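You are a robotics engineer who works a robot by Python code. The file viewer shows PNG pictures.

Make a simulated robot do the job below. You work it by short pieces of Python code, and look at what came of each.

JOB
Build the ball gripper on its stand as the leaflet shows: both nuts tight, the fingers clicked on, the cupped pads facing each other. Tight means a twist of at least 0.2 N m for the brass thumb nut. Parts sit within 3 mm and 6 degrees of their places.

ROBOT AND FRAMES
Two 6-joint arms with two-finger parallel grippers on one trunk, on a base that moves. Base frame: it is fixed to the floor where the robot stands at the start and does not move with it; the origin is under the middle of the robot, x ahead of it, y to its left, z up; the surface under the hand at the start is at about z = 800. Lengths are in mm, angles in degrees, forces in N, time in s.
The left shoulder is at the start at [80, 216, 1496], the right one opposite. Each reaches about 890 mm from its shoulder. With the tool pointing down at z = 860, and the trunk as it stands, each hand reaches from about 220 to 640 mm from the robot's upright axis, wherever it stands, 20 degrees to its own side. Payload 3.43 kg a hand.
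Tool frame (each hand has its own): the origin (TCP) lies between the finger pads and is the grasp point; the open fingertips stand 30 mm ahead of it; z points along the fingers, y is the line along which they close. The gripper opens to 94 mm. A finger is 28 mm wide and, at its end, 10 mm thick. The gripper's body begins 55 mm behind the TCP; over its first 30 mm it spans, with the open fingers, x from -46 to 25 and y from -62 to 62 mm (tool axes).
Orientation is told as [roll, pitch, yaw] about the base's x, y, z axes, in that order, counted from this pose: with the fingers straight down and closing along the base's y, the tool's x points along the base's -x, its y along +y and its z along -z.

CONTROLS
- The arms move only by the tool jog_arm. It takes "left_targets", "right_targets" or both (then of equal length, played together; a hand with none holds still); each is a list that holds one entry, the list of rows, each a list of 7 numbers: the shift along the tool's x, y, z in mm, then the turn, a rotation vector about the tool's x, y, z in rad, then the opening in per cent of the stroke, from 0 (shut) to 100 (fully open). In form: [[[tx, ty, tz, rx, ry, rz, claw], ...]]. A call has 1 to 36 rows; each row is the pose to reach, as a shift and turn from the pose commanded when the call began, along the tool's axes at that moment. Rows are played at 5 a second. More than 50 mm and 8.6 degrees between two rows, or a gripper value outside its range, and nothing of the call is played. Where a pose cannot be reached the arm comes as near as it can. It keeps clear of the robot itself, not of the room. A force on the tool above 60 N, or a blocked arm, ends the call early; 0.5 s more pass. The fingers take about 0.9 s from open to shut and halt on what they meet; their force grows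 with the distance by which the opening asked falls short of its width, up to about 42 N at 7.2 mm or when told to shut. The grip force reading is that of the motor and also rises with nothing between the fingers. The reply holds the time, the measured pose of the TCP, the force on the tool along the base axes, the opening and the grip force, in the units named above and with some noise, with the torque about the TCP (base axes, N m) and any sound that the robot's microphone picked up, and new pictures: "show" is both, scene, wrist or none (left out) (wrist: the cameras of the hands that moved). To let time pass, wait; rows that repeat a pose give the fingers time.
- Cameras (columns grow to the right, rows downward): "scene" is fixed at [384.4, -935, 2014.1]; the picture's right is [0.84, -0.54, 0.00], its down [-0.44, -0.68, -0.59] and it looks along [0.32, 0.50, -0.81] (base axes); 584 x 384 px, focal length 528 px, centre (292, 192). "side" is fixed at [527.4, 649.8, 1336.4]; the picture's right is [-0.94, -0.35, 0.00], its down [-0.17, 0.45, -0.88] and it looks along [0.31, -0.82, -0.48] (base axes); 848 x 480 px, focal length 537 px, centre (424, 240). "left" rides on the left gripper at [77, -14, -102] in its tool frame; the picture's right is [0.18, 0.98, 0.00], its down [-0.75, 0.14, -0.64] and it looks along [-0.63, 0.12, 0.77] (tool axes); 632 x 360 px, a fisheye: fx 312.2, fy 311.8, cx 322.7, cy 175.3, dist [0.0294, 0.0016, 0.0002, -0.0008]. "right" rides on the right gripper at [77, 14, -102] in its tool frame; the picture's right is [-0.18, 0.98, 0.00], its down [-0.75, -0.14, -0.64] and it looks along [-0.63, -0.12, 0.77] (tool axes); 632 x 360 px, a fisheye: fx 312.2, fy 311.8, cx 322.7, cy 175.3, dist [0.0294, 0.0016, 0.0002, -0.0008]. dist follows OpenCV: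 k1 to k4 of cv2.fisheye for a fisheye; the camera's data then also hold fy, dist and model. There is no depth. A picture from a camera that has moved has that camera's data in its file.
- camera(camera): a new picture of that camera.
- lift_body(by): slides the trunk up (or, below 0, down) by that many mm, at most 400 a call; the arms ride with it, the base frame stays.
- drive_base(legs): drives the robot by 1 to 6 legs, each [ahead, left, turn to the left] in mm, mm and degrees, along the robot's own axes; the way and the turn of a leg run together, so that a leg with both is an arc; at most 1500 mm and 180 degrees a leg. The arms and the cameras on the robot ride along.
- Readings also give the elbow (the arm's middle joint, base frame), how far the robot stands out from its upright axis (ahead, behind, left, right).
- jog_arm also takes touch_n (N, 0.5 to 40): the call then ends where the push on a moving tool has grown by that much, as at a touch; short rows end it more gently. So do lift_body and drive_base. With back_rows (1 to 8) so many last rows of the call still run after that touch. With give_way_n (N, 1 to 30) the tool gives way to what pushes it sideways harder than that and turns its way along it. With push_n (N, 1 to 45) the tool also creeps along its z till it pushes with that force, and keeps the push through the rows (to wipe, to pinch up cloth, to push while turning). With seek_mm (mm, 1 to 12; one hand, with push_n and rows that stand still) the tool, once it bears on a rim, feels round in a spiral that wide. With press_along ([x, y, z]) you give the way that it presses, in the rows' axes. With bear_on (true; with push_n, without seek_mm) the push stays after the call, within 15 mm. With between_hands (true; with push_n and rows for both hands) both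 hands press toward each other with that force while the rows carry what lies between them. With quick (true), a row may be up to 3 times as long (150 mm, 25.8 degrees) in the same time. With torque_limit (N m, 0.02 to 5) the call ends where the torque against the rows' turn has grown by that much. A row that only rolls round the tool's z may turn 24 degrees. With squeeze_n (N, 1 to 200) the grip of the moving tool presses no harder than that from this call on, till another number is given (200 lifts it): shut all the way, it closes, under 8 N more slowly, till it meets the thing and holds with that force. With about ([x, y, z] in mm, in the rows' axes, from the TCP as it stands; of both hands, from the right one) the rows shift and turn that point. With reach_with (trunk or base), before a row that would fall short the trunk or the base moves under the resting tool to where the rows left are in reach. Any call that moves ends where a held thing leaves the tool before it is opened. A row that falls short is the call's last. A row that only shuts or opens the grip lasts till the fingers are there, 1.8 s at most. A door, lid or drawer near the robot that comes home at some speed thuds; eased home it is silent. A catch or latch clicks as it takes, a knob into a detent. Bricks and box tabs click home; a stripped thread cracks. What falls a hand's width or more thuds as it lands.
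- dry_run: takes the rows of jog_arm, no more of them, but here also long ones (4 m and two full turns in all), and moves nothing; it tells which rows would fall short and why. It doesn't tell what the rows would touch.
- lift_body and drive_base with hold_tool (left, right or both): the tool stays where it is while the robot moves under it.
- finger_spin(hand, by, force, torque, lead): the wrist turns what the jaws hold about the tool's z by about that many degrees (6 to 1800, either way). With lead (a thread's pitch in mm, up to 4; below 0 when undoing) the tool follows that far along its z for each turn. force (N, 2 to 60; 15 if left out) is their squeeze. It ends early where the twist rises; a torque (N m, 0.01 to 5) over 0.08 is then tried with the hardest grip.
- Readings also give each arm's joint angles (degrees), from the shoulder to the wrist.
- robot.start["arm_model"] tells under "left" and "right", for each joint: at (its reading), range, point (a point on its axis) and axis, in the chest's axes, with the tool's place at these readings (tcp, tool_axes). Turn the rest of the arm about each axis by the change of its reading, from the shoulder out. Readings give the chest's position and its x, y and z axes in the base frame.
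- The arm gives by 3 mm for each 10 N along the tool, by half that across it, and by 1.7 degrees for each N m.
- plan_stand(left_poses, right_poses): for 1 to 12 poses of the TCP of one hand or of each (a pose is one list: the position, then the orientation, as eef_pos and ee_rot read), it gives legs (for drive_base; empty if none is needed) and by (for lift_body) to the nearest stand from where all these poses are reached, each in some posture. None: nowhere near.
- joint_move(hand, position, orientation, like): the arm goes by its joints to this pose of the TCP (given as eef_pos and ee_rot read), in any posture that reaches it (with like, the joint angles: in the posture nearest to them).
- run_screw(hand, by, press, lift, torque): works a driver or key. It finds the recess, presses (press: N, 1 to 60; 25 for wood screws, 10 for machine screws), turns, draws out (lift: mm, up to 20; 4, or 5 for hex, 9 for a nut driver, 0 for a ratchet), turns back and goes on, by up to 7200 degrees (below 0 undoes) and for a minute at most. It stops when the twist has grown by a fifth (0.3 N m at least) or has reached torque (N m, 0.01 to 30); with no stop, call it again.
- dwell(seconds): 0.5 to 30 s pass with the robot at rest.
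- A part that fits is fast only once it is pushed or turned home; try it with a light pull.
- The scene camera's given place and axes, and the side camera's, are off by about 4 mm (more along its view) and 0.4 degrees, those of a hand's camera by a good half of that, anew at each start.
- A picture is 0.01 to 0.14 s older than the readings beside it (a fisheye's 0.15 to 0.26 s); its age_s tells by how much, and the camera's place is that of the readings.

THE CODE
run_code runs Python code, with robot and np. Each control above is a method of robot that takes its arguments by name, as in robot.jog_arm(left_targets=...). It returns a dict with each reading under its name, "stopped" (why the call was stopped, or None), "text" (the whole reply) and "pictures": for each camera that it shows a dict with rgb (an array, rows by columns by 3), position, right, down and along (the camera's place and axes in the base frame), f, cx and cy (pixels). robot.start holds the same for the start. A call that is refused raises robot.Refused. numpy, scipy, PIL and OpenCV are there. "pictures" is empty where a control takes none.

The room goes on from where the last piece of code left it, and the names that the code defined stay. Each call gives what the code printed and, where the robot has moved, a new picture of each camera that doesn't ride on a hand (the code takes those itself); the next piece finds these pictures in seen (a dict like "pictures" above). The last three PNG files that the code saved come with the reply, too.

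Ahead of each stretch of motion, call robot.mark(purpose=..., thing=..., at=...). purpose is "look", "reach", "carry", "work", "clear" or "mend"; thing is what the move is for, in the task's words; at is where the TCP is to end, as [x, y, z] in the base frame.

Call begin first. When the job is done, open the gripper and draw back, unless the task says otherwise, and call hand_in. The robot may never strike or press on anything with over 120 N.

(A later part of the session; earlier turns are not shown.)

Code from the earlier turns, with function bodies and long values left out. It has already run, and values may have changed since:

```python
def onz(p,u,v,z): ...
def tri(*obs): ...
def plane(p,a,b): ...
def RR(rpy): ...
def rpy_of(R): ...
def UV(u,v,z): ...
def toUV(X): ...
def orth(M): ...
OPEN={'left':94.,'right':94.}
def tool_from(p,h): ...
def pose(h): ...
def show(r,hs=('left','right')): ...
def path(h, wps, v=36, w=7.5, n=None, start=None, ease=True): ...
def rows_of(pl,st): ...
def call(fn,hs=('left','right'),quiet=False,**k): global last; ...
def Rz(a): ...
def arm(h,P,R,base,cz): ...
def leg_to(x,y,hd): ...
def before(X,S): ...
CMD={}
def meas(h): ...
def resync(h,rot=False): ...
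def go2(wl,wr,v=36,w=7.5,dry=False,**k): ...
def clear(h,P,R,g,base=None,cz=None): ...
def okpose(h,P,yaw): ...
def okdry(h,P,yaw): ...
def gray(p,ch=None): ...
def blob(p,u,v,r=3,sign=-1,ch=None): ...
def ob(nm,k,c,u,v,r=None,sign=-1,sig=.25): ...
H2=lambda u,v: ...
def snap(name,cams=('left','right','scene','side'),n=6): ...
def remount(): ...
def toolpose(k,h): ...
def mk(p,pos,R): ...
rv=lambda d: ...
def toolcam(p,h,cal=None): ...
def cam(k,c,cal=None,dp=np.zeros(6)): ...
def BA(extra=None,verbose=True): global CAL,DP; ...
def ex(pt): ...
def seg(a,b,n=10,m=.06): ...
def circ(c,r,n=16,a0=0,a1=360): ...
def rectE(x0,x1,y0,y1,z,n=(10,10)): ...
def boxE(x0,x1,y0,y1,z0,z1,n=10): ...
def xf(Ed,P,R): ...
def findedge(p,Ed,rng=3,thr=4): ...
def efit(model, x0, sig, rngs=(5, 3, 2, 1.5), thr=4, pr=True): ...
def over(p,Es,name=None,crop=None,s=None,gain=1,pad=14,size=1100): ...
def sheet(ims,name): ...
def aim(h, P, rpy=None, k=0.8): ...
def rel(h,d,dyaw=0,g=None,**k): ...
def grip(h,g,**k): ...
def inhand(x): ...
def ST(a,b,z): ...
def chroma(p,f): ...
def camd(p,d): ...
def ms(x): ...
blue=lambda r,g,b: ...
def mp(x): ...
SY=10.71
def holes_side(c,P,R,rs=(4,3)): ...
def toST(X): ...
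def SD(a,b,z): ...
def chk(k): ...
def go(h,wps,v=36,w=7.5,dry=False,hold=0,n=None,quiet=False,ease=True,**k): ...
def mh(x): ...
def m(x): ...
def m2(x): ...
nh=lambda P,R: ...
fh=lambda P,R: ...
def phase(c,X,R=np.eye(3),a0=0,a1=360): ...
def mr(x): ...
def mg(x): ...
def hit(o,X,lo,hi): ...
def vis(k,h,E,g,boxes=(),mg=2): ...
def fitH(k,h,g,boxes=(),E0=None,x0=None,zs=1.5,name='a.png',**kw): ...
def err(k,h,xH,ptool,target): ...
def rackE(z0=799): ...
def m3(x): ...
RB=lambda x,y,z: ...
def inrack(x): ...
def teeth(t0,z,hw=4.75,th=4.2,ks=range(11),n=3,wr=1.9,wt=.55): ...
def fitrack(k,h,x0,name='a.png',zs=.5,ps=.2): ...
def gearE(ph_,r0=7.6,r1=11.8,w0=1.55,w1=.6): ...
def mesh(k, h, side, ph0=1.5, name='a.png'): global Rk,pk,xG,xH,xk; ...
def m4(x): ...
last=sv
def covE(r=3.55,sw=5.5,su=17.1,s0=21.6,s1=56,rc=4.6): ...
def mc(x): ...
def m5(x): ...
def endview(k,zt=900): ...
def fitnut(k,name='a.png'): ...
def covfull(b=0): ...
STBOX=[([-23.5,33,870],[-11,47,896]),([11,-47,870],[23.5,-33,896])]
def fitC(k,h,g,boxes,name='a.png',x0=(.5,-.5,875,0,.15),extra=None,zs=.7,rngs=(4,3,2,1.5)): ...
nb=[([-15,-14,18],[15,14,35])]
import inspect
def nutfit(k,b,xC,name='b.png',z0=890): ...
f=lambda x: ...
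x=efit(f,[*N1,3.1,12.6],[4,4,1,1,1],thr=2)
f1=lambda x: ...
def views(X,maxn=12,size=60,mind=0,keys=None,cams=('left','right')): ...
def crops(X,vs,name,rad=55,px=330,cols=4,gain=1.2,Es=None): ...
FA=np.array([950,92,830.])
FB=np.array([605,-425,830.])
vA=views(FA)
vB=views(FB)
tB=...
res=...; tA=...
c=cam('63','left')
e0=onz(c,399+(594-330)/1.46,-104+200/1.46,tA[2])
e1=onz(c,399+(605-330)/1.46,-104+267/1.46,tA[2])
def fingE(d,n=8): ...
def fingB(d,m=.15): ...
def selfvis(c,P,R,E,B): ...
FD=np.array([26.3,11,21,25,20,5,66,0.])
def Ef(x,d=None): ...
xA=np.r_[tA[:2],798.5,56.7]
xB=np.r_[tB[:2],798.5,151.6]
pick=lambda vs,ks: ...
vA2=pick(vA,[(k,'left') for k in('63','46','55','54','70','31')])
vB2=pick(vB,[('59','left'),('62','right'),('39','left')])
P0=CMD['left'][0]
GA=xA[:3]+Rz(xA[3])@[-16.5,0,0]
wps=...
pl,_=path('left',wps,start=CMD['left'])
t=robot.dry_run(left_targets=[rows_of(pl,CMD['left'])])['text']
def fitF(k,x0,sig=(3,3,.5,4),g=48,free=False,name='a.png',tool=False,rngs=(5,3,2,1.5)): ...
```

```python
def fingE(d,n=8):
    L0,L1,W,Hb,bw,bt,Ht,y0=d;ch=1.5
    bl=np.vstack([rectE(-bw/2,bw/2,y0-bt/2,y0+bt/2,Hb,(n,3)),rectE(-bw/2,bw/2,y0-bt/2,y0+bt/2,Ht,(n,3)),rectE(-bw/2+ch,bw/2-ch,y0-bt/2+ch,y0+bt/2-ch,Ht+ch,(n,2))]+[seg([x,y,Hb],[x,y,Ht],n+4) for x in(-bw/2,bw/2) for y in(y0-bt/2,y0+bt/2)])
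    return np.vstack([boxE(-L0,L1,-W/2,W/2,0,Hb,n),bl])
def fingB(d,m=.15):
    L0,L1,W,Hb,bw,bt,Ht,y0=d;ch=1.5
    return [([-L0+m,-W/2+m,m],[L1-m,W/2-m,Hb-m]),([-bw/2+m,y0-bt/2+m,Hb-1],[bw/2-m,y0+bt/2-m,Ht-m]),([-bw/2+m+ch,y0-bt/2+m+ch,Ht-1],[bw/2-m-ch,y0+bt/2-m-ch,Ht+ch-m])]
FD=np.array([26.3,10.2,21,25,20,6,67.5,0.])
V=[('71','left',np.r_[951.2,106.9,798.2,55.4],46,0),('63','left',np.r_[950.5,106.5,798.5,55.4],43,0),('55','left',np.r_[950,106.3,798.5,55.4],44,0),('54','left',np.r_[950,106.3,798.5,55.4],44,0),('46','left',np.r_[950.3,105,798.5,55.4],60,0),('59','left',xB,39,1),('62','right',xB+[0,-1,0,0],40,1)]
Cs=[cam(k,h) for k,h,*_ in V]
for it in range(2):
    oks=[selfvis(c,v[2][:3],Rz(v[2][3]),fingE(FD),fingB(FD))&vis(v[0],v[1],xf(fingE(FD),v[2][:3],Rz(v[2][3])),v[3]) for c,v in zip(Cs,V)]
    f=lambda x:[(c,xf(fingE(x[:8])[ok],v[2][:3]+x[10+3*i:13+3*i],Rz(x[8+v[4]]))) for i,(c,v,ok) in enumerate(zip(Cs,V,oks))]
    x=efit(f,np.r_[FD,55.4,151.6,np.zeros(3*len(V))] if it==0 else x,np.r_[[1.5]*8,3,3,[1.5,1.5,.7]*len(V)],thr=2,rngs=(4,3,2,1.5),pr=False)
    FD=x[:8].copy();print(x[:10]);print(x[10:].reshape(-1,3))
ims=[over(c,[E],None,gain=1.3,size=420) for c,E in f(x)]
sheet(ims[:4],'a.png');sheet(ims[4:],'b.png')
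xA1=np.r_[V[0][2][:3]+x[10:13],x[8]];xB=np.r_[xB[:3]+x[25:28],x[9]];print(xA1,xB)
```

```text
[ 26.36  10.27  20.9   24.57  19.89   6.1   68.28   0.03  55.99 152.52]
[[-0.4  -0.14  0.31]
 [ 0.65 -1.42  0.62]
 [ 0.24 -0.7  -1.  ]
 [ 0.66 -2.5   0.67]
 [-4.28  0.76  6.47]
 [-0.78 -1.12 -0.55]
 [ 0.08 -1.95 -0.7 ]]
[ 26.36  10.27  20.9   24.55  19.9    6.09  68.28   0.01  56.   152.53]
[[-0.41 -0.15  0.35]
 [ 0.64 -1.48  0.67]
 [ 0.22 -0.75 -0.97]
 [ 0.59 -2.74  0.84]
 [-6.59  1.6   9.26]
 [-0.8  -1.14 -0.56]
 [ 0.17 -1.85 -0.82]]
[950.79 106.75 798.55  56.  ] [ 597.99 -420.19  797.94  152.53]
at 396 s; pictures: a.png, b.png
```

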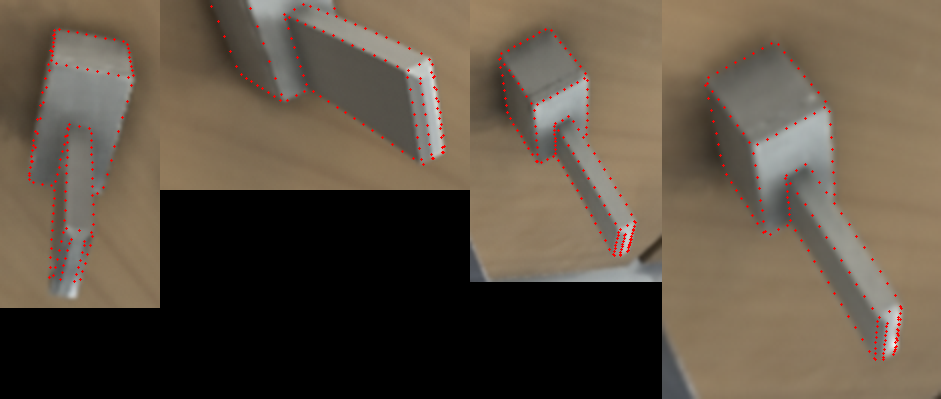

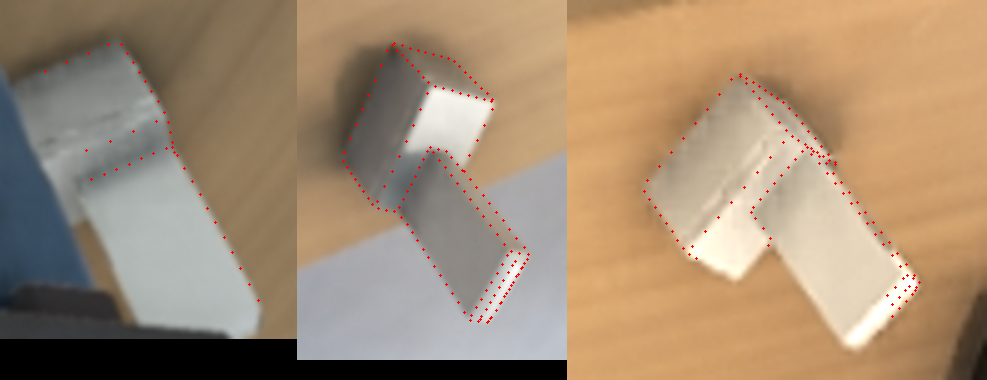

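```python
GA=xA1[:3]+Rz(xA1[3])@[-17,0,0]
r=go('left',[(aim('left',[*GA[:2],835]),[0,0,55.7],36)],v=12,hold=1)
r=grip('left',0,hold=1)
snap('72')
xA2=fitF('72',xA1,g=20,free=True,sig=(3,3,.3,3))
Pt,Rt=toolpose('72','left');print(Pt,rpy_of(Rt),'socket in tool',(xA2[:3]+Rz(xA2[3])@[-xA2[4]+9.4,0,0]-Pt)@Rt)
```

```text
t 397.5 stopped None base [310.0, -135.6, -34.9] chest [309.9, -135.8, 1506.0]
  left read [941.7, 92.6, 835.6] [0.2, 0.3, 55.5] cam [942.9  93.1 836.3] [ 0.21  0.2  55.42] uv [944.75 -72.05] F [0.0, -0.7, -0.1] T [-0.04, -0.01, 0.01] w 35.5 0.1 q [47.2, 21.7, 0.0, 48.4, 0.0, -70.4, 43.2]
   | left joints allow a turn about the tool's z of: [210.0, -120.0]
  cmd [940.58  91.76 834.68] [ 0.   0.  55.7] stand-frame cmd [328.01 260.54 834.68] meas [329.91 261.29 835.95]
t 398.3 stopped None base [310.0, -135.6, -34.9] chest [309.9, -135.7, 1506.0]
  left read [942.0, 92.6, 835.2] [0.2, 0.3, 55.5] cam [943.16  93.08 835.98] [ 0.22  0.22 55.42] uv [945.   -72.11] F [-0.7, -0.1, -0.8] T [-0.02, -0.01, 0.01] w 20.1 42.2 q [47.2, 21.8, 0.0, 48.2, 0.0, -70.3, 43.2]
   | left_mean force: [-0.17, 0.21, 0.0]
   | right_mean force: [-0.07, -0.11, 0.16]
   | left joints allow a turn about the tool's z of: [210.0, -120.0]
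  cmd [940.58  91.76 834.68] [ 0.   0.  55.7] stand-frame cmd [328.01 260.54 834.68] meas [330.18 261.23 835.59]
fit [951.13 105.63 798.55  56.25  25.81  10.09  20.9   25.31  19.76   6.37  68.29  -0.03] +- [0.6  0.5  0.3  0.32 0.32 0.33 0.7  0.19 0.58 0.1  0.7  0.69] med res px 0.17 n [39]
a.png crop (290, 78, 355, 207) s 6
[942.58  92.84 835.59] [ 0.21  0.27 55.47] socket in tool [ 0.85 -0.15 37.05]
at 398 s; pictures: scene, side, a.png
```

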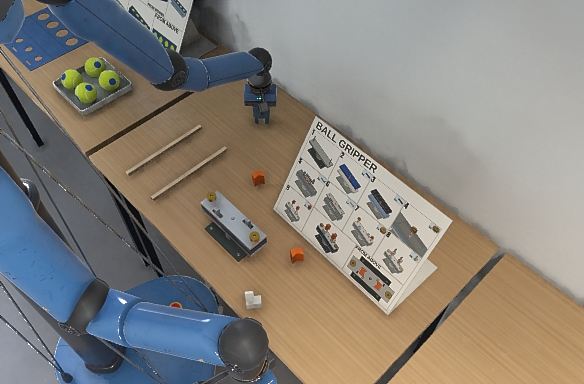

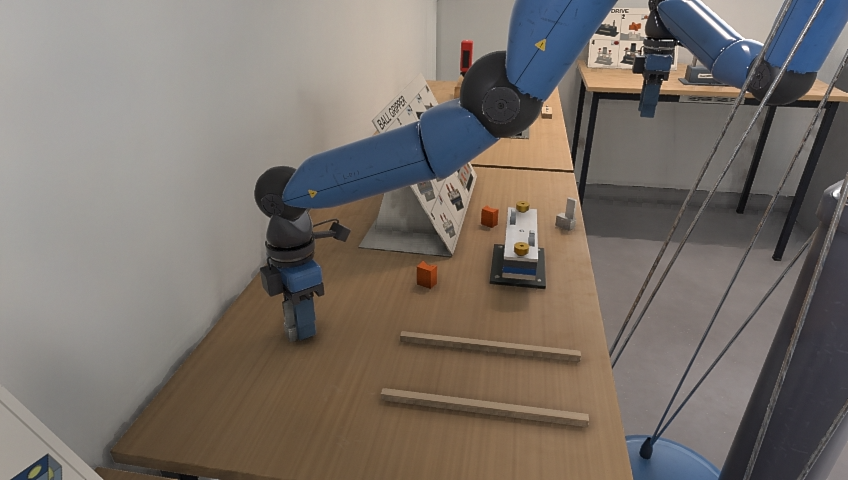

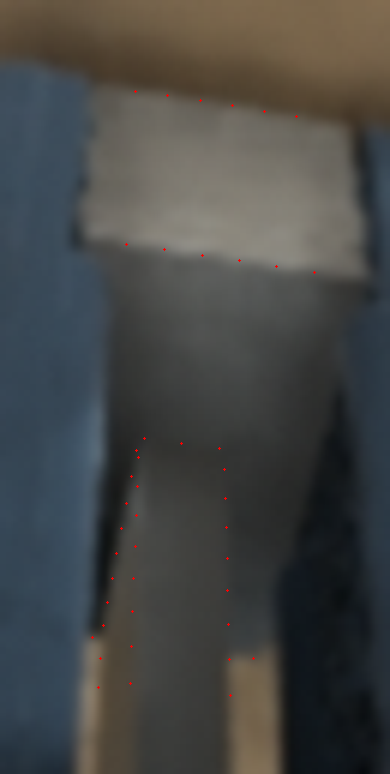

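```python
ps=np.array([.85,-.1,37.05])
def postE(h,wa=10,wb=12,ch=1.2):
    return np.vstack([rectE(-wa/2+ch,wa/2-ch,-wb/2+ch,wb/2-ch,h,(5,5)),rectE(-wa/2,wa/2,-wb/2,wb/2,h-ch,(5,5))]+[seg([x,y,2],[x,y,h-ch],8) for x in(-wa/2,wa/2) for y in(-wb/2,wb/2)])
def postB(h,wa=10,wb=12,ch=1.2,m=.15): return [([-wa/2+m,-wb/2+m,-5],[wa/2-m,wb/2-m,h-ch-m]),([-wa/2+m+ch,-wb/2+m+ch,-5],[wa/2-m-ch,wb/2-m-ch,h-m])]
def fitP(k,xC,s,g,boxes=(),h0=19.5,hs=3):
    c=cam(k,'left');R=Rz(SY+xC[3]);O=ST(*xC[:3]);x0=np.array([-17.2*s,40*s,h0,10,12.])
    P=lambda x:O+R@[x[0],x[1],0]
    ok=selfvis(c,P(x0),R,postE(h0),postB(h0))&vis(k,'left',xf(postE(h0),P(x0),R),g,boxes)
    f=lambda x:[(c,xf(postE(*x[2:])[ok],P(x),R))]
    x=efit(f,x0,[.5,2,hs,.2,.2],thr=2,rngs=(4,3,2,1.5));return x,over(c,[f(x)[0][1]],None,size=420,gain=1.2)
ims=[]
for k,g,x0,ss in(('68',24,(.5,.5,875,0,.15),(1,-1)),('60',39.6,(.3,-.2,875,0,.15),(1,)),('69',39,(-1,.5,875,0,.15),(-1,))):
    xC=fitC(k,'left',g,nb,None,x0=x0,zs=.3)
    for s in ss: ims.append(fitP(k,xC,s,g,nb)[1])
sheet(ims,'a.png')
```

```text
fit [  0.79   1.06 875.18   0.18   0.17] +- [0.04 0.04 0.08 0.02 0.02] med res px 0.09 n [157]
fit [-17.1   41.23  21.75   9.2   11.95] +- [0.45 0.24 0.94 0.13 0.11] med res px 0.33 n [61]
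fit [ 17.17 -39.23  21.8    9.25  12.19] +- [0.47 0.57 0.62 0.11 0.12] med res px 0.22 n [61]
fit [  0.24  -0.32 875.16   0.26   0.09] +- [0.06 0.08 0.1  0.02 0.03] med res px 0.09 n [143]
fit [-17.15  40.26  21.79   8.9   11.91] +- [0.39 1.05 0.81 0.11 0.16] med res px 0.21 n [60]
fit [ -3.39   1.23 874.24   0.02   0.18] +- [0.06 0.06 0.1  0.02 0.03] med res px 0.08 n [148]
fit [ 17.43 -39.84  21.25   9.06  12.04] +- [0.46 0.85 0.89 0.11 0.13] med res px 0.29 n [61]
at 398 s; pictures: a.png
```

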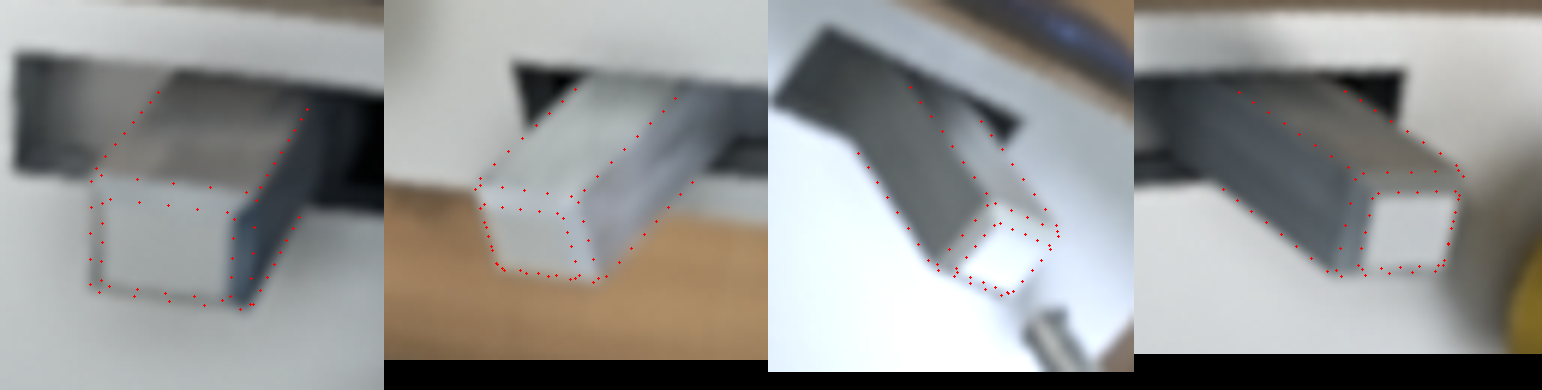

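```python
ps=np.array([1.25,-.1,37.05]);PL=np.array([-17.15,41.0,21.7]);PR=np.array([17.25,-39.5,21.7])
fb=[([-28,-11,11],[11,11,38]),([-28,-4,-35],[-4,4,12])]
robot.mark(purpose='carry',thing='first finger',at=[float(x) for x in ST(-16,41,915)])
P0=CMD['left'][0];T=lambda z:ST(PL[0]+ps[0]+1.2,PL[1]+.6,z)
wps=[(P0+[0,0,60],None,None),(UV(740,-215,962),[0,0,22],None),(T(962),[0,0,SY+.15],None),(T(939),None,None)]
r=go('left',wps,hold=2)
snap('73')
xC=fitC('73','left',20,fb,'a.png',x0=(.5,0,875,0,.15),zs=.3)
e=err('73','left',xC,ps,PL);print(e,rpy_of(toolpose('73','left')[1]))
```

```text
t 402.0 stopped None base [310.0, -135.6, -34.9] chest [310.0, -135.8, 1506.0]
  left read [646.1, -188.1, 940.3] [0.0, 0.2, 11.1] cam [ 646.84 -186.51  941.42] [ 0.19  0.26 11.01] uv [ 604.62 -296.  ] F [0.0, -0.4, -0.9] T [0.0, 0.0, 0.05] w 20.1 42.3 q [-16.2, -19.5, 0.0, 115.0, 0.2, -95.6, 62.1]
   | left_mean force: [0.22, -0.05, -0.75]
   | right_mean force: [-0.28, 0.09, 0.01]
   | left joints allow a turn about the tool's z of: [230.0, -110.0]
  cmd [ 644.53 -187.06  939.  ] [ 0.    0.   10.86] stand-frame cmd [-14.7  41.6 939. ] meas [-12.84  41.   940.86]
fit [  1.68  -0.65 874.89   0.13   0.18] +- [0.05 0.04 0.09 0.03 0.03] med res px 0.1 n [146]
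a.png crop (77, 20, 443, 166) s 3
[-1.34 -0.63 -7.22] [ 0.08  0.22 11.06]
at 402 s; pictures: scene, side, a.png
```

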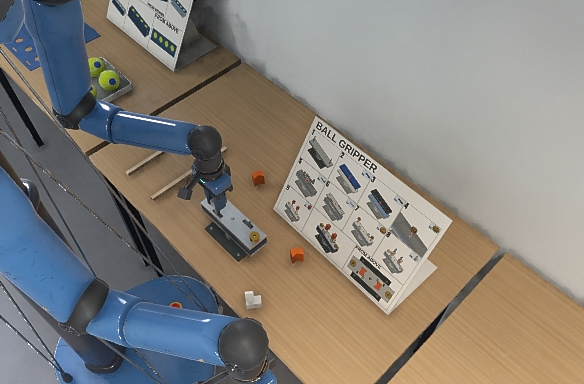

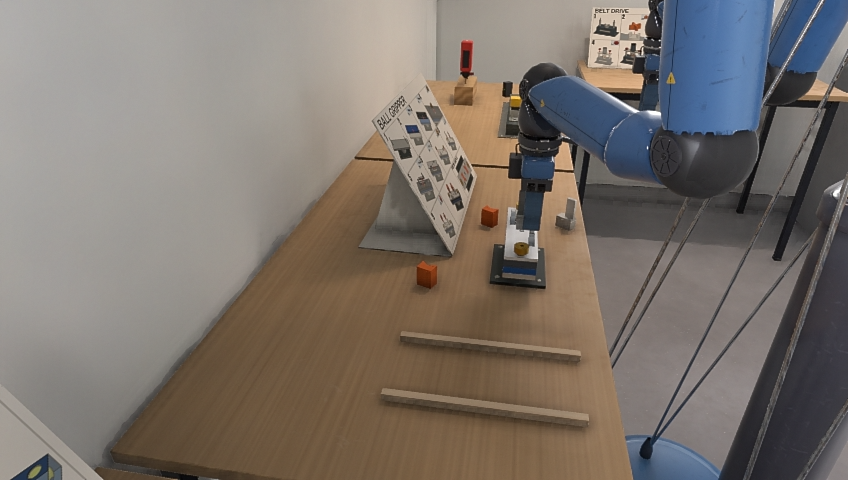

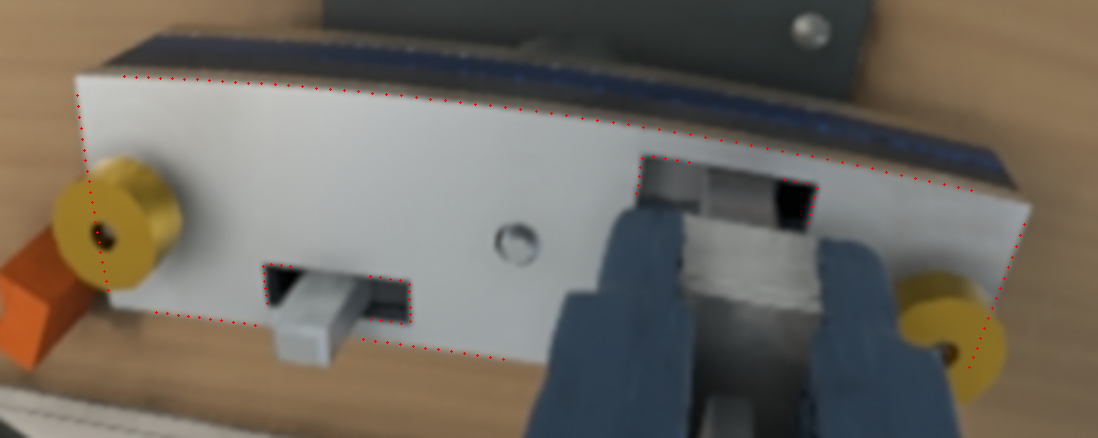

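```python
r=rel('left',SD(-1.3,-.6,-5),n=2,hold=2)
snap('74',('left',))
xC=fitC('74','left',20,fb,None,x0=(1,0,875,0,.15),zs=.3)
e=err('74','left',xC,ps,PL);print(e,rpy_of(toolpose('74','left')[1]))
c=cam('74','left');R=Rz(SY+xC[3]);Pt,Rt=toolpose('74','left')
over(c,[xf(postE(21.7,9,12),ST(*xC[:3])+R@[PL[0],PL[1],0],R),xf(boxE(ps[0]+9-36.6,ps[0]+9,-10.45,10.45,ps[2]-25,ps[2]),Pt,Rt)],'a.png',gain=1.5,size=900)
```

```text
t 402.9 stopped None base [310.0, -135.6, -34.9] chest [309.7, -135.8, 1506.0]
  left read [644.7, -188.0, 934.1] [0.0, 0.2, 11.0] cam [ 645.74 -186.04  935.27] [-0.04  0.18 11.04] uv [ 603.63 -295.35] F [-0.8, 0.2, -1.2] T [-0.01, 0.01, -0.01] w 20.1 41.9 q [-16.7, -19.5, 0.0, 113.9, 0.2, -94.5, 62.6]
   | left_mean force: [-0.34, -0.05, -0.34]
   | right_mean force: [0.07, -0.43, -0.03]
   | left joints allow a turn about the tool's z of: [230.0, -110.0]
  cmd [ 643.36 -187.89  934.  ] [ 0.    0.   10.86] stand-frame cmd [-16.  41. 934.] meas [-14.01  41.51 934.69]
fit [  1.96   0.57 875.31   0.09   0.17] +- [0.06 0.04 0.1  0.03 0.03] med res px 0.1 n [140]
[ 0.13  0.16 -0.63] [-0.02  0.19 11.01]
a.png crop (276, 71, 364, 201) s 6
at 403 s; pictures: scene, side, a.png
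```

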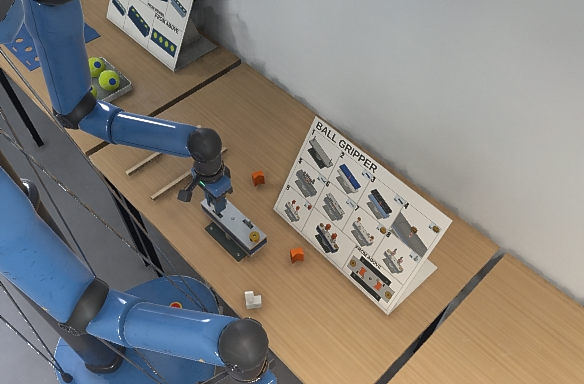

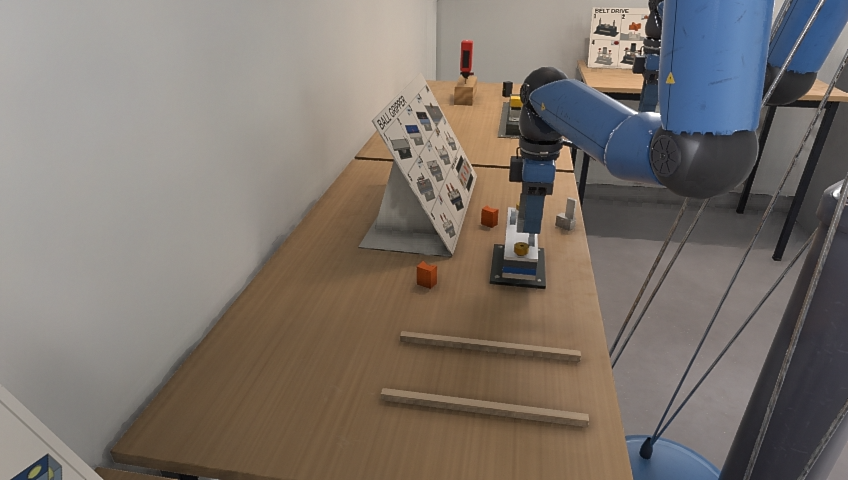

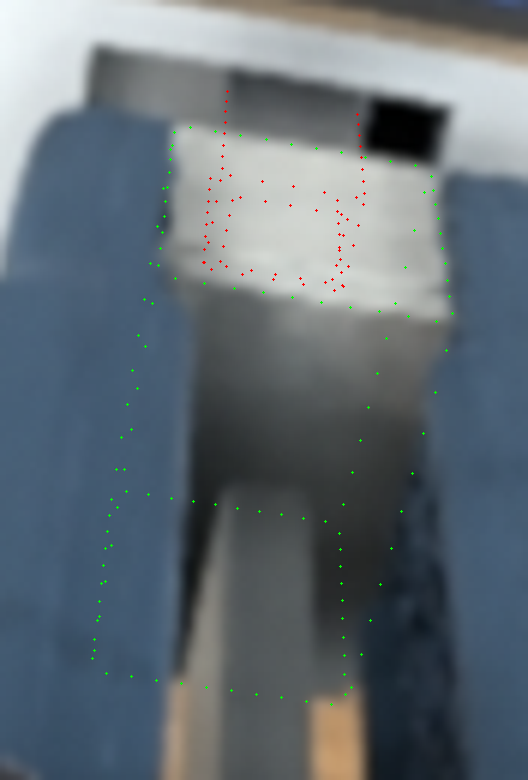

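```python
r=rel('left',[0,0,-22],v=2,ease=False,touch_n=6)
print([l for l in r['text'].split('\n') if not l.startswith(('left','right','chest','trunk','robot','stands'))])
snap('75',('left',))
xC=fitC('75','left',20,fb,'a.png',x0=(1,0,875,0,.15),zs=.3)
e=err('75','left',xC,ps,PL);print(e,rpy_of(toolpose('75','left')[1]))
```

```text
t 405.5 stopped None base [310.0, -135.5, -34.9] chest [308.6, -134.9, 1506.6]
  left read [644.4, -187.6, 913.0] [0.1, 0.1, 11.1] cam [ 643.92 -188.2   913.29] [-0.07  0.09 11.01] uv [ 601.46 -297.15] F [1.4, 0.9, 4.1] T [0.08, 0.0, 0.03] w 20.1 41.8 q [-16.8, -19.2, 0.0, 109.9, 0.1, -90.8, 62.7]
   | left joints allow a turn about the tool's z of: [230.0, -110.0]
   | heard: snap
  cmd [ 643.36 -187.89  912.  ] [ 0.    0.   10.86] stand-frame cmd [-16.  41. 912.] meas [-15.22  40.84 913.14]
['clock: 405.5', 'heard: snap']
fit [  1.19   0.16 873.92   0.1    0.17] +- [0.07 0.05 0.09 0.03 0.03] med res px 0.09 n [116]
a.png crop (53, 38, 456, 191) s 3
[ 0.5   0.37 19.52] [ 0.03  0.09 11.06]
at 405 s; pictures: scene, side, a.png
```

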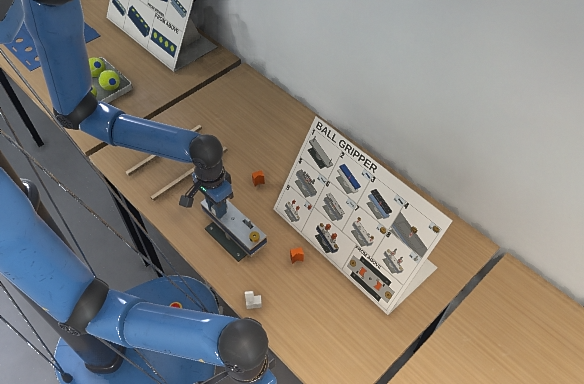

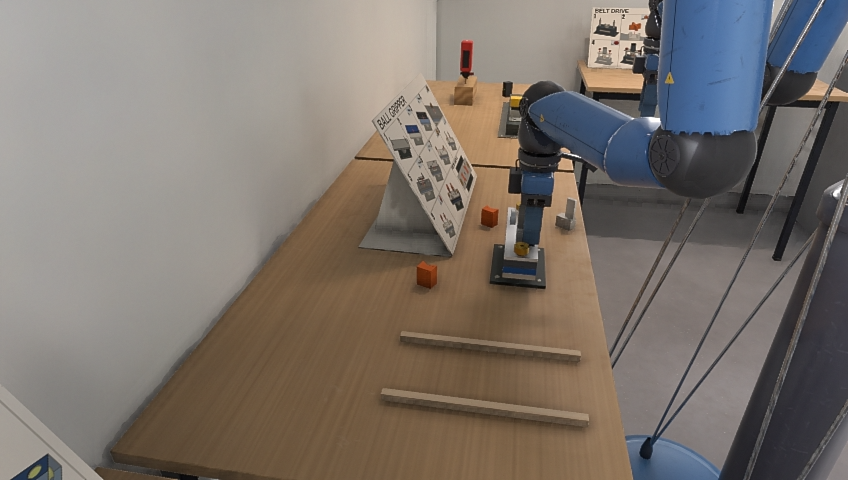

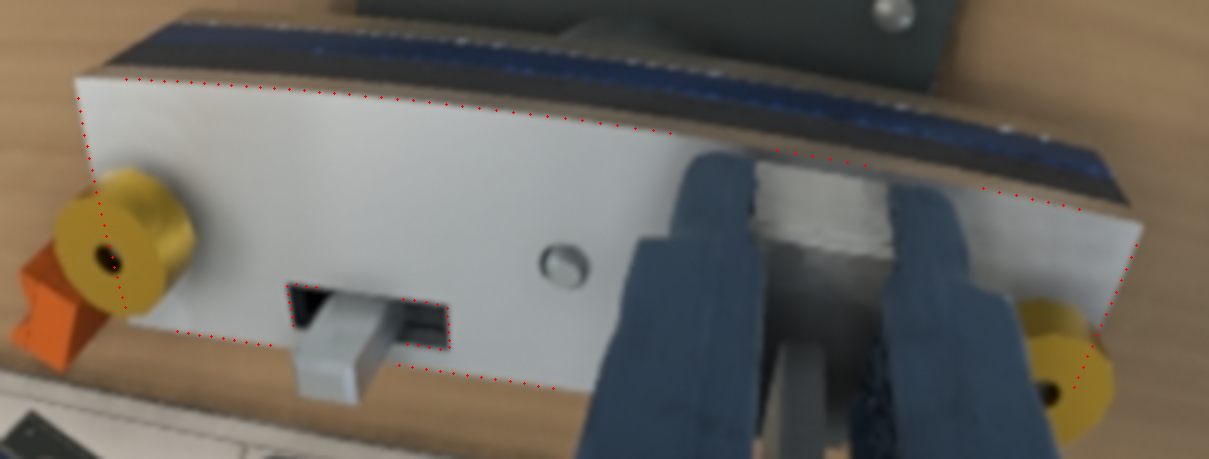

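```python
robot.mark(purpose='work',thing='first finger',at=[float(x) for x in CMD['left'][0]])
r=rel('left',[0,0,-2.5],n=2,hold=2)
snap('76',('left',));xC=fitC('76','left',20,fb,None,x0=(1,0,874.5,0,.15),zs=.5);print(err('76','left',xC,ps,PL))
r=rel('left',[0,0,5.3],n=3,hold=3)
snap('77',('left',));xC=fitC('77','left',20,fb,None,x0=(1,0,874.5,0,.15),zs=.5);print(err('77','left',xC,ps,PL))
```

```text
t 406.3 stopped None base [310.0, -135.5, -34.9] chest [308.4, -134.6, 1506.5]
  left read [644.3, -187.7, 912.9] [0.1, 0.0, 11.1] cam [ 643.87 -188.31  913.32] [-0.04 -0.01 11.01] uv [ 601.39 -297.26] F [0.9, 2.9, 10.3] T [0.13, 0.03, 0.01] w 20.1 41.3 q [-16.9, -19.1, 0.0, 109.8, 0.0, -90.8, 62.8]
   | left_mean force: [1.7, 3.01, 9.27]
   | right_mean force: [0.13, 0.02, 0.45]
   | left joints allow a turn about the tool's z of: [230.0, -110.0]
  cmd [ 643.36 -187.89  909.5 ] [ 0.    0.   10.86] stand-frame cmd [-16.   41.  909.5] meas [-15.31  40.75 913.11]
fit [  0.98  -0.03 874.4    0.14   0.17] +- [0.07 0.05 0.09 0.03 0.03] med res px 0.11 n [116]
[ 0.29  0.25 20.04]
t 407.6 stopped None base [310.0, -135.6, -34.9] chest [310.2, -136.8, 1506.3]
  left read [644.9, -188.0, 913.5] [0.1, 0.3, 11.2] cam [ 644.78 -188.32  914.79] [ 0.11  0.19 11.  ] uv [ 602.28 -297.43] F [0.6, -0.5, -4.8] T [0.04, 0.07, -0.02] w 20.1 41.8 q [-16.7, -19.1, 0.0, 110.0, 0.1, -91.0, 62.6]
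   | left_mean force: [0.01, -0.77, -4.12]
   | right_mean force: [-0.15, -0.22, -0.1]
   | left joints allow a turn about the tool's z of: [230.0, -110.0]
  cmd [ 643.36 -187.89  914.8 ] [ 0.    0.   10.86] stand-frame cmd [-16.   41.  914.8] meas [-14.6   40.46 914.14]
fit [  1.19   0.06 874.84   0.19   0.18] +- [0.07 0.04 0.09 0.03 0.03] med res px 0.1 n [120]
[-0.08  0.59 19.44]
at 408 s; pictures: scene, side
```

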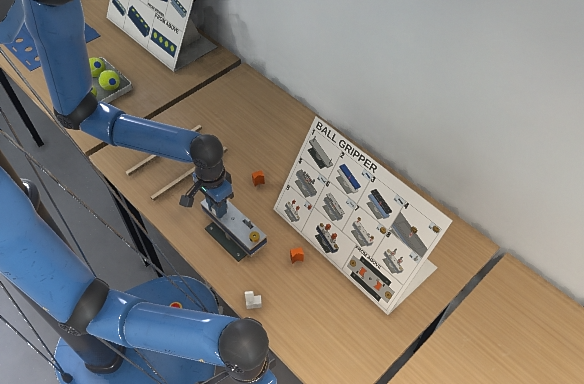

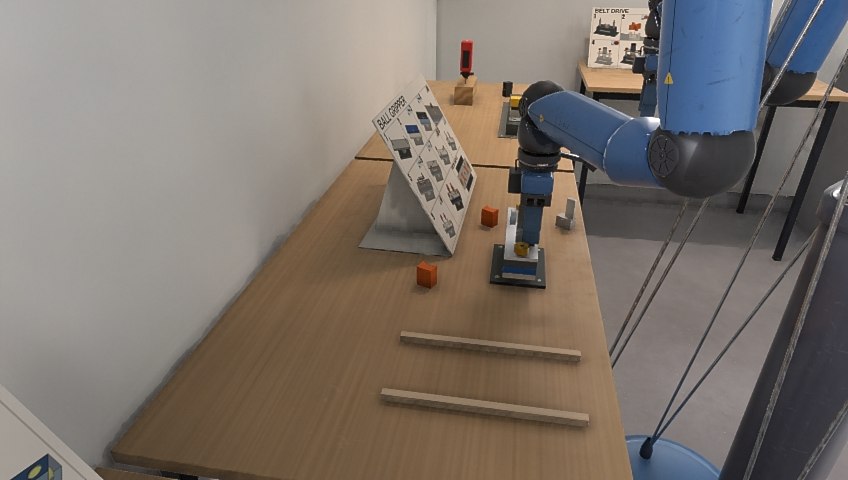

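```python
robot.mark(purpose='clear',thing='first finger',at=[float(x) for x in CMD['left'][0]+[0,0,35]])
r=rel('left',[0,0,-1],g=31,n=1,hold=2)
assert last['left_width']>27
P0=CMD['left'][0];GB=xB[:3]+Rz(xB[3])@[-17.2,0,0];yB=xB[3]-180
wps=[(P0+[0,0,32],None,None),(P0+SD(-42,0,55),None,34),([*(GB[:2]+[0,25]),945],[0,0,yB],48),([*GB[:2],915],None,None),([*GB[:2],866],None,None)]
pl,_=path('left',wps,v=30,start=CMD['left'])
for p in pl: print(toST(p[0]),round(p[2]),rpy_of(p[1])[2].round(),clear('left',p[0],p[1],p[2])['j6'])
t=robot.dry_run(left_targets=[rows_of(pl,CMD['left'])])['text'];print(t)
```

```text
t 408.8 stopped None base [310.0, -135.6, -34.9] chest [309.8, -136.6, 1506.4]
  left read [645.1, -188.4, 914.5] [0.0, 0.2, 11.1] cam [ 645.44 -188.56  915.84] [ 0.08  0.   10.97] uv [ 602.89 -297.77] F [-0.1, 0.4, 0.3] T [0.01, -0.02, -0.01] w 31.0 0.0 q [-16.7, -19.2, 0.0, 110.1, 0.0, -91.0, 62.7]
   | left_mean force: [0.27, 0.17, -0.05]
   | right_mean force: [-0.03, -0.55, -0.21]
   | left joints allow a turn about the tool's z of: [230.0, -110.0]
  cmd [ 643.36 -187.89  913.8 ] [ 0.    0.   10.86] stand-frame cmd [-16.   41.  913.8] meas [-14.23  40.06 915.17]
[-16.    41.   926.95] 31 11.0 93
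[-27.78  41.   949.2 ] 32 11.0 97
[-47.84  37.17 962.51] 33 11.0 99
[-60.31  19.77 966.05] 35 7.0 100
[-64.62  -8.41 963.09] 37 2.0 101
[-68.47 -37.19 959.76] 39 -4.0 101
[-72.33 -65.97 956.44] 41 -9.0 100
[-76.19 -94.75 953.11] 43 -14.0 99
[ -80.04 -123.53  949.78] 45 -20.0 98
[ -83.87 -151.51  944.99] 47 -25.0 96
[ -87.49 -174.53  931.31] 48 -27.0 93
[ -89.69 -186.6   907.32] 48 -27.0 88
[ -90.23 -189.46  879.15] 48 -27.0 82
[ -90.23 -189.46  866.  ] 48 -27.0 79
every row is in reach
at 409 s; pictures: scene, side
```

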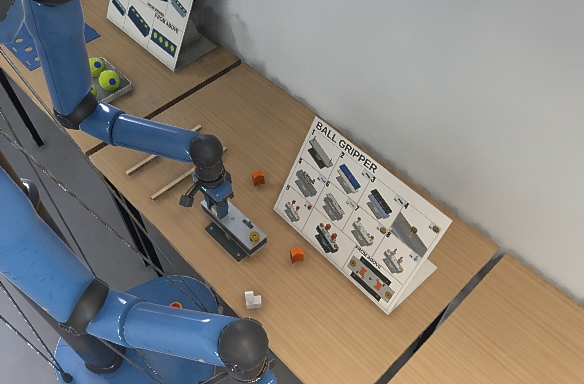

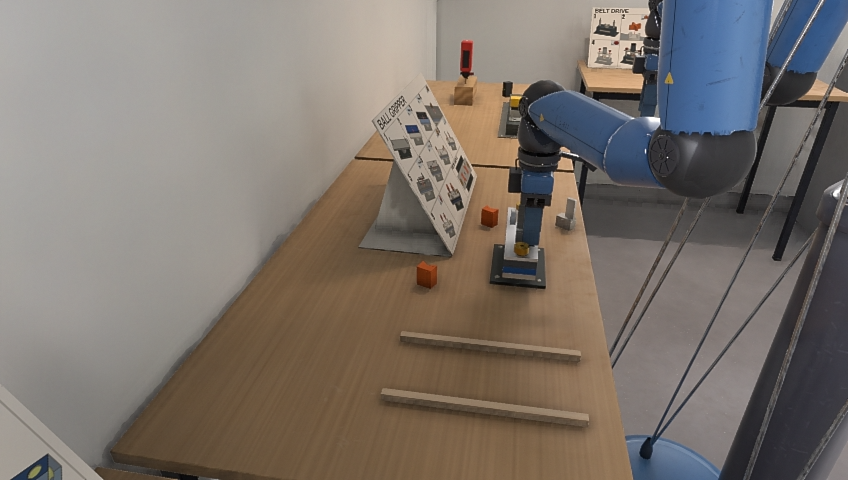

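```python
robot.mark(purpose='reach',thing='second finger',at=[float(GB[0]),float(GB[1]),835.])
r=go('left',wps,v=30,hold=2)
snap('78')
xB1=fitF('78',np.r_[xB[:2],798.5,xB[3]],free=True,sig=(3,3,.3,3))
Pt,Rt=toolpose('78','left');print(Pt,rpy_of(Rt))
```

```text
t 412.2 stopped None base [310.0, -135.6, -34.9] chest [309.7, -136.5, 1506.4]
  left read [613.6, -429.8, 868.4] [0.2, 0.2, -27.5] cam [ 614.88 -429.81  868.77] [  0.22   0.07 -27.46] uv [ 530.9  -530.05] F [-0.6, -0.2, -0.1] T [0.02, -0.04, -0.03] w 47.1 0.0 q [-40.0, 16.0, 0.0, 63.3, 0.0, -79.6, 47.5]
   | left_mean force: [-0.09, -0.27, 0.34]
   | right_mean force: [-0.02, 0.02, -0.1]
   | left joints allow a turn about the tool's z of: [220.0, -120.0]
  cmd [ 613.25 -428.13  866.  ] [  0.     0.   -27.47] stand-frame cmd [ -90.23 -189.46  866.  ] meas [ -89.57 -191.29  868.59]
fit [ 598.96 -421.63  798.64  153.27   26.29    9.85   21.22   25.41   19.77    6.02   69.92   -0.11] +- [0.23 0.1  0.34 0.15 0.22 0.21 0.09 0.33 0.21 0.06 0.42 0.06] med res px 0.27 n [148]
a.png crop (286, 26, 367, 157) s 6
[ 614.24 -429.81  868.59] [  0.21   0.15 -27.48]
at 412 s; pictures: scene, side, a.png
```

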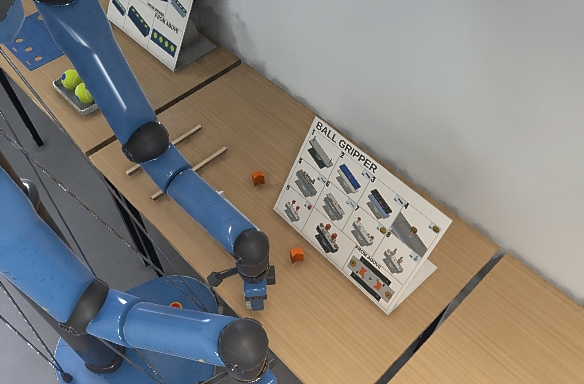

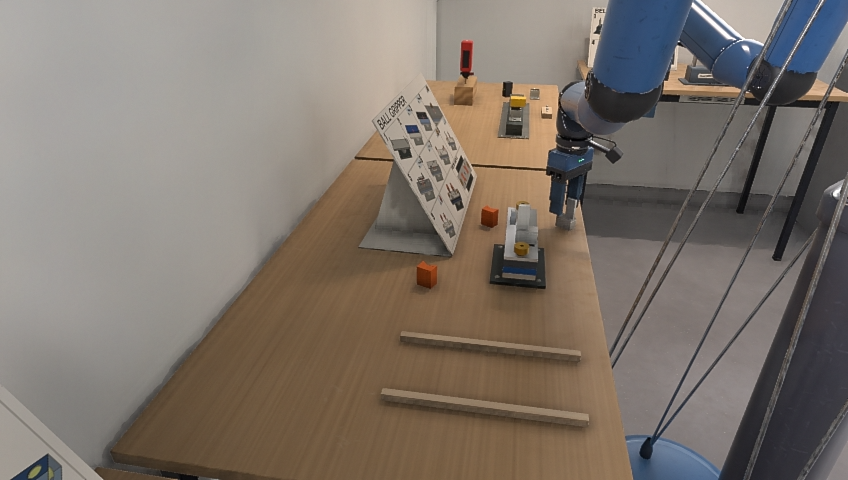

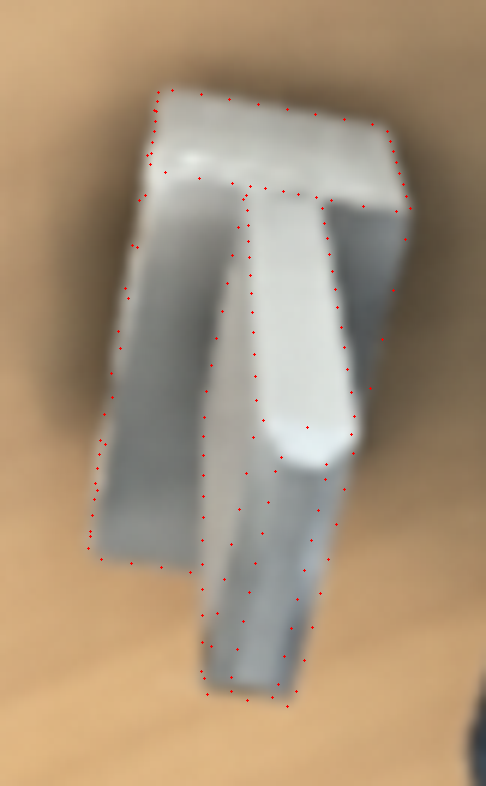

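```python
FD=np.array([26.2,10,20.9,25.2,20,6,69.6,0.])
xB1=fitF('78',xB1[:4],sig=(3,3,.5,3),name=None)
GB=xB1[:3]+Rz(xB1[3])@[-17.2,0,0]
r=go('left',[(aim('left',[*GB[:2],835.3]),[0,0,xB1[3]-180],36)],v=12,hold=2)
snap('79',('left',));xB2=fitF('79',xB1,g=36,sig=(3,3,.5,3),name='b.png')
Pt,Rt=toolpose('79','left');print('socket in tool',(xB2[:3]+Rz(xB2[3])@[-17.2,0,0]-Pt)@Rt)
r=grip('left',0,hold=1)
snap('80',('left',));xB3=fitF('80',xB2,g=20,sig=(3,3,.3,3))
Pt,Rt=toolpose('80','left');ps=(xB3[:3]+Rz(xB3[3])@[-17.2,0,0]-Pt)@Rt;print(Pt,rpy_of(Rt),'socket in tool',ps)
```

```text
fit [ 599.   -421.57  799.09  153.29] +- [0.09 0.03 0.22 0.12] med res px 0.32 n [155]
t 413.8 stopped None base [310.0, -135.6, -34.9] chest [309.9, -136.8, 1506.4]
  left read [614.8, -430.1, 833.7] [0.2, 0.2, -27.0] cam [ 615.18 -429.73  833.18] [  0.21   0.14 -26.89] uv [ 531.21 -530.03] F [0.6, 0.3, 0.7] T [-0.04, 0.01, 0.01] w 35.0 0.1 q [-40.0, 18.8, 0.0, 52.5, 0.0, -71.6, 48.0]
   | left_mean force: [0.16, -0.14, -0.41]
   | right_mean force: [-0.1, 0.15, -0.26]
   | left joints allow a turn about the tool's z of: [220.0, -120.0]
  cmd [ 613.57 -427.96  833.23] [  0.     0.   -26.71] stand-frame cmd [ -89.88 -189.36  833.23] meas [ -88.85 -191.54  833.44]
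fit [ 600.03 -422.27  798.3   152.95] +- [0.09 0.03 0.16 0.1 ] med res px 0.31 n [134]
b.png crop (281, 47, 375, 209) s 5
socket in tool [-0.51 -0.12 35.13]
t 414.6 stopped None base [310.0, -135.6, -34.9] chest [309.9, -136.7, 1506.4]
  left read [614.9, -430.4, 833.5] [0.2, 0.2, -27.0] cam [ 615.28 -429.93  832.88] [  0.21   0.14 -26.89] uv [ 531.28 -530.24] F [-0.1, 0.7, -0.8] T [0.02, -0.01, 0.03] w 20.2 42.0 q [-40.0, 18.9, 0.0, 52.3, 0.0, -71.5, 48.0]
   | left_mean force: [-0.1, 0.16, 0.11]
   | right_mean force: [-0.11, -0.01, 0.24]
   | left joints allow a turn about the tool's z of: [220.0, -120.0]
  cmd [ 613.57 -427.96  833.23] [  0.     0.   -26.71] stand-frame cmd [ -89.88 -189.36  833.23] meas [ -88.8  -191.8   833.19]
fit [ 600.09 -422.49  798.05  153.24] +- [0.09 0.03 0.16 0.13] med res px 0.31 n [105]
a.png crop (291, 47, 375, 208) s 5
[ 615.09 -430.16  833.19] [  0.2    0.18 -26.96] socket in tool [-0.46 -0.03 35.14]
at 415 s; pictures: scene, side, b.png, a.png
```

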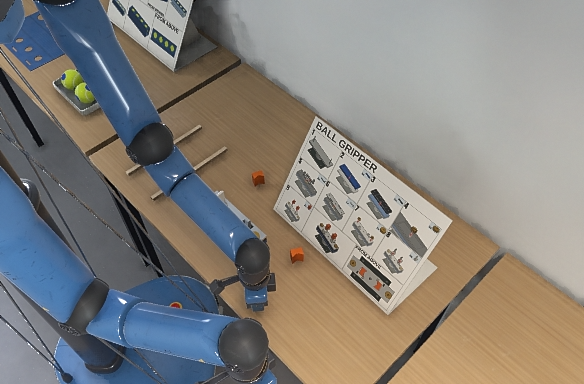

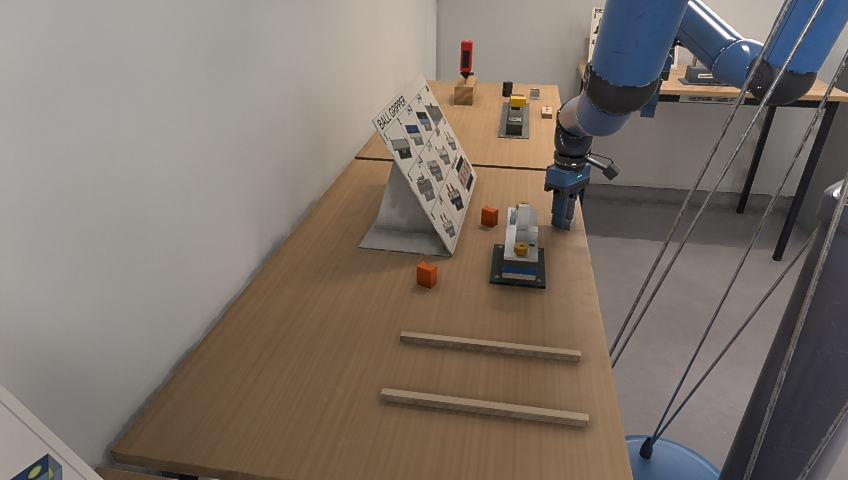

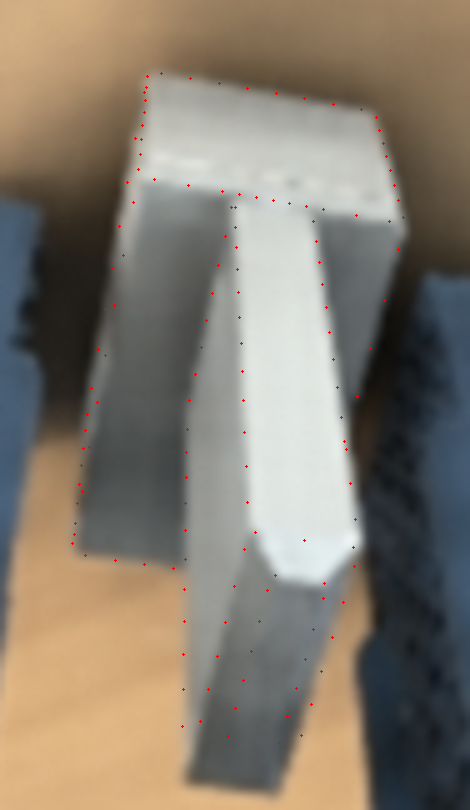

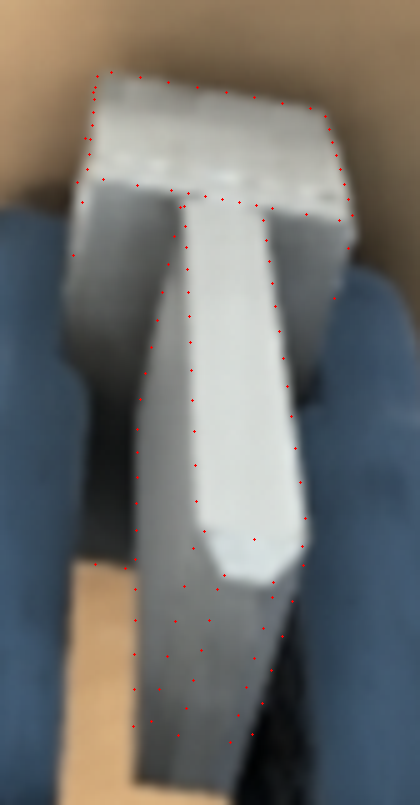

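```python
fb=[([-11,-11.5,9],[28,11.5,36]),([6,-4,-38],[28,4,12])]
def fbox(s,b):  # a mounted finger, in the stand frame
    a0,a1=sorted((-27.5*s,11.5*s));return [([a0,b-11.5,875],[a1,b+11.5,903]),([-11.5,b-4,875],[11.5,b+4,949])]
print(STBOX);STBOX=list(STBOX)+fbox(1,41)+[([-13.5,s*85-13.5,875.5],[13.5,s*85+13.5,892]) for s in(1,-1)]
robot.mark(purpose='carry',thing='second finger',at=[float(x) for x in ST(17,-40,912)])
P0=CMD['left'][0];T=lambda z:ST(PR[0]+ps[0],PR[1],z)
wps=[(P0+[0,0,55],None,None),(ST(-45,-125,955),[0,0,-10],None),(T(962),[0,0,SY+.05],None),(T(936),None,None)]
pl,_=path('left',wps,start=CMD['left']);print([toST(p[0]).round().tolist() for p in pl]);print(clear('left',*pl[-1]))
r=go('left',wps,hold=2)
snap('81')
xC=fitC('81','left',20,fb,'a.png',x0=(1,0,875,0,.15),zs=.3)
e=err('81','left',xC,ps,PR);print(e,rpy_of(toolpose('81','left')[1]))
```

```text
[([-23.5, 33, 870], [-11, 47, 896]), ([11, -47, 870], [23.5, -33, 896])]
[[-90.0, -189.0, 848.0], [-87.0, -186.0, 878.0], [-79.0, -173.0, 904.0], [-65.0, -154.0, 925.0], [-50.0, -133.0, 945.0], [-33.0, -109.0, 955.0], [-15.0, -83.0, 958.0], [4.0, -58.0, 959.0], [16.0, -40.0, 950.0], [17.0, -39.0, 936.0]]
{'fore': 221, 'elbow': 406, 'hand': 135, 'cam': 272, 'r': 486, 'j6': 97, 'az': -18}
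t 417.2 stopped None base [310.0, -135.6, -34.9] chest [309.8, -136.8, 1506.4]
  left read [688.2, -261.9, 935.0] [0.1, -0.2, 10.9] cam [ 689.08 -260.91  938.01] [-0.02 -0.14 10.87] uv [ 633.3  -376.61] F [0.1, 0.4, -0.1] T [0.0, 0.0, 0.0] w 20.2 41.4 q [-18.7, -6.0, 0.0, 102.5, -0.1, -96.5, 64.5]
   | left_mean force: [0.23, 0.16, -0.67]
   | right_mean force: [-0.36, 0.17, -0.46]
   | left joints allow a turn about the tool's z of: [230.0, -100.0]
  cmd [ 690.54 -260.89  936.  ] [ 0.    0.   10.76] stand-frame cmd [ 16.79 -39.5  936.  ] meas [ 14.83 -39.65 936.51]
fit [  0.95   0.19 875.01   0.18   0.26] +- [0.06 0.06 0.14 0.03 0.04] med res px 0.19 n [110]
a.png crop (195, 0, 568, 166) s 3
[ 2.92  0.39 -4.66] [ 0.05 -0.18 10.89]
at 417 s; pictures: scene, side, a.png
```

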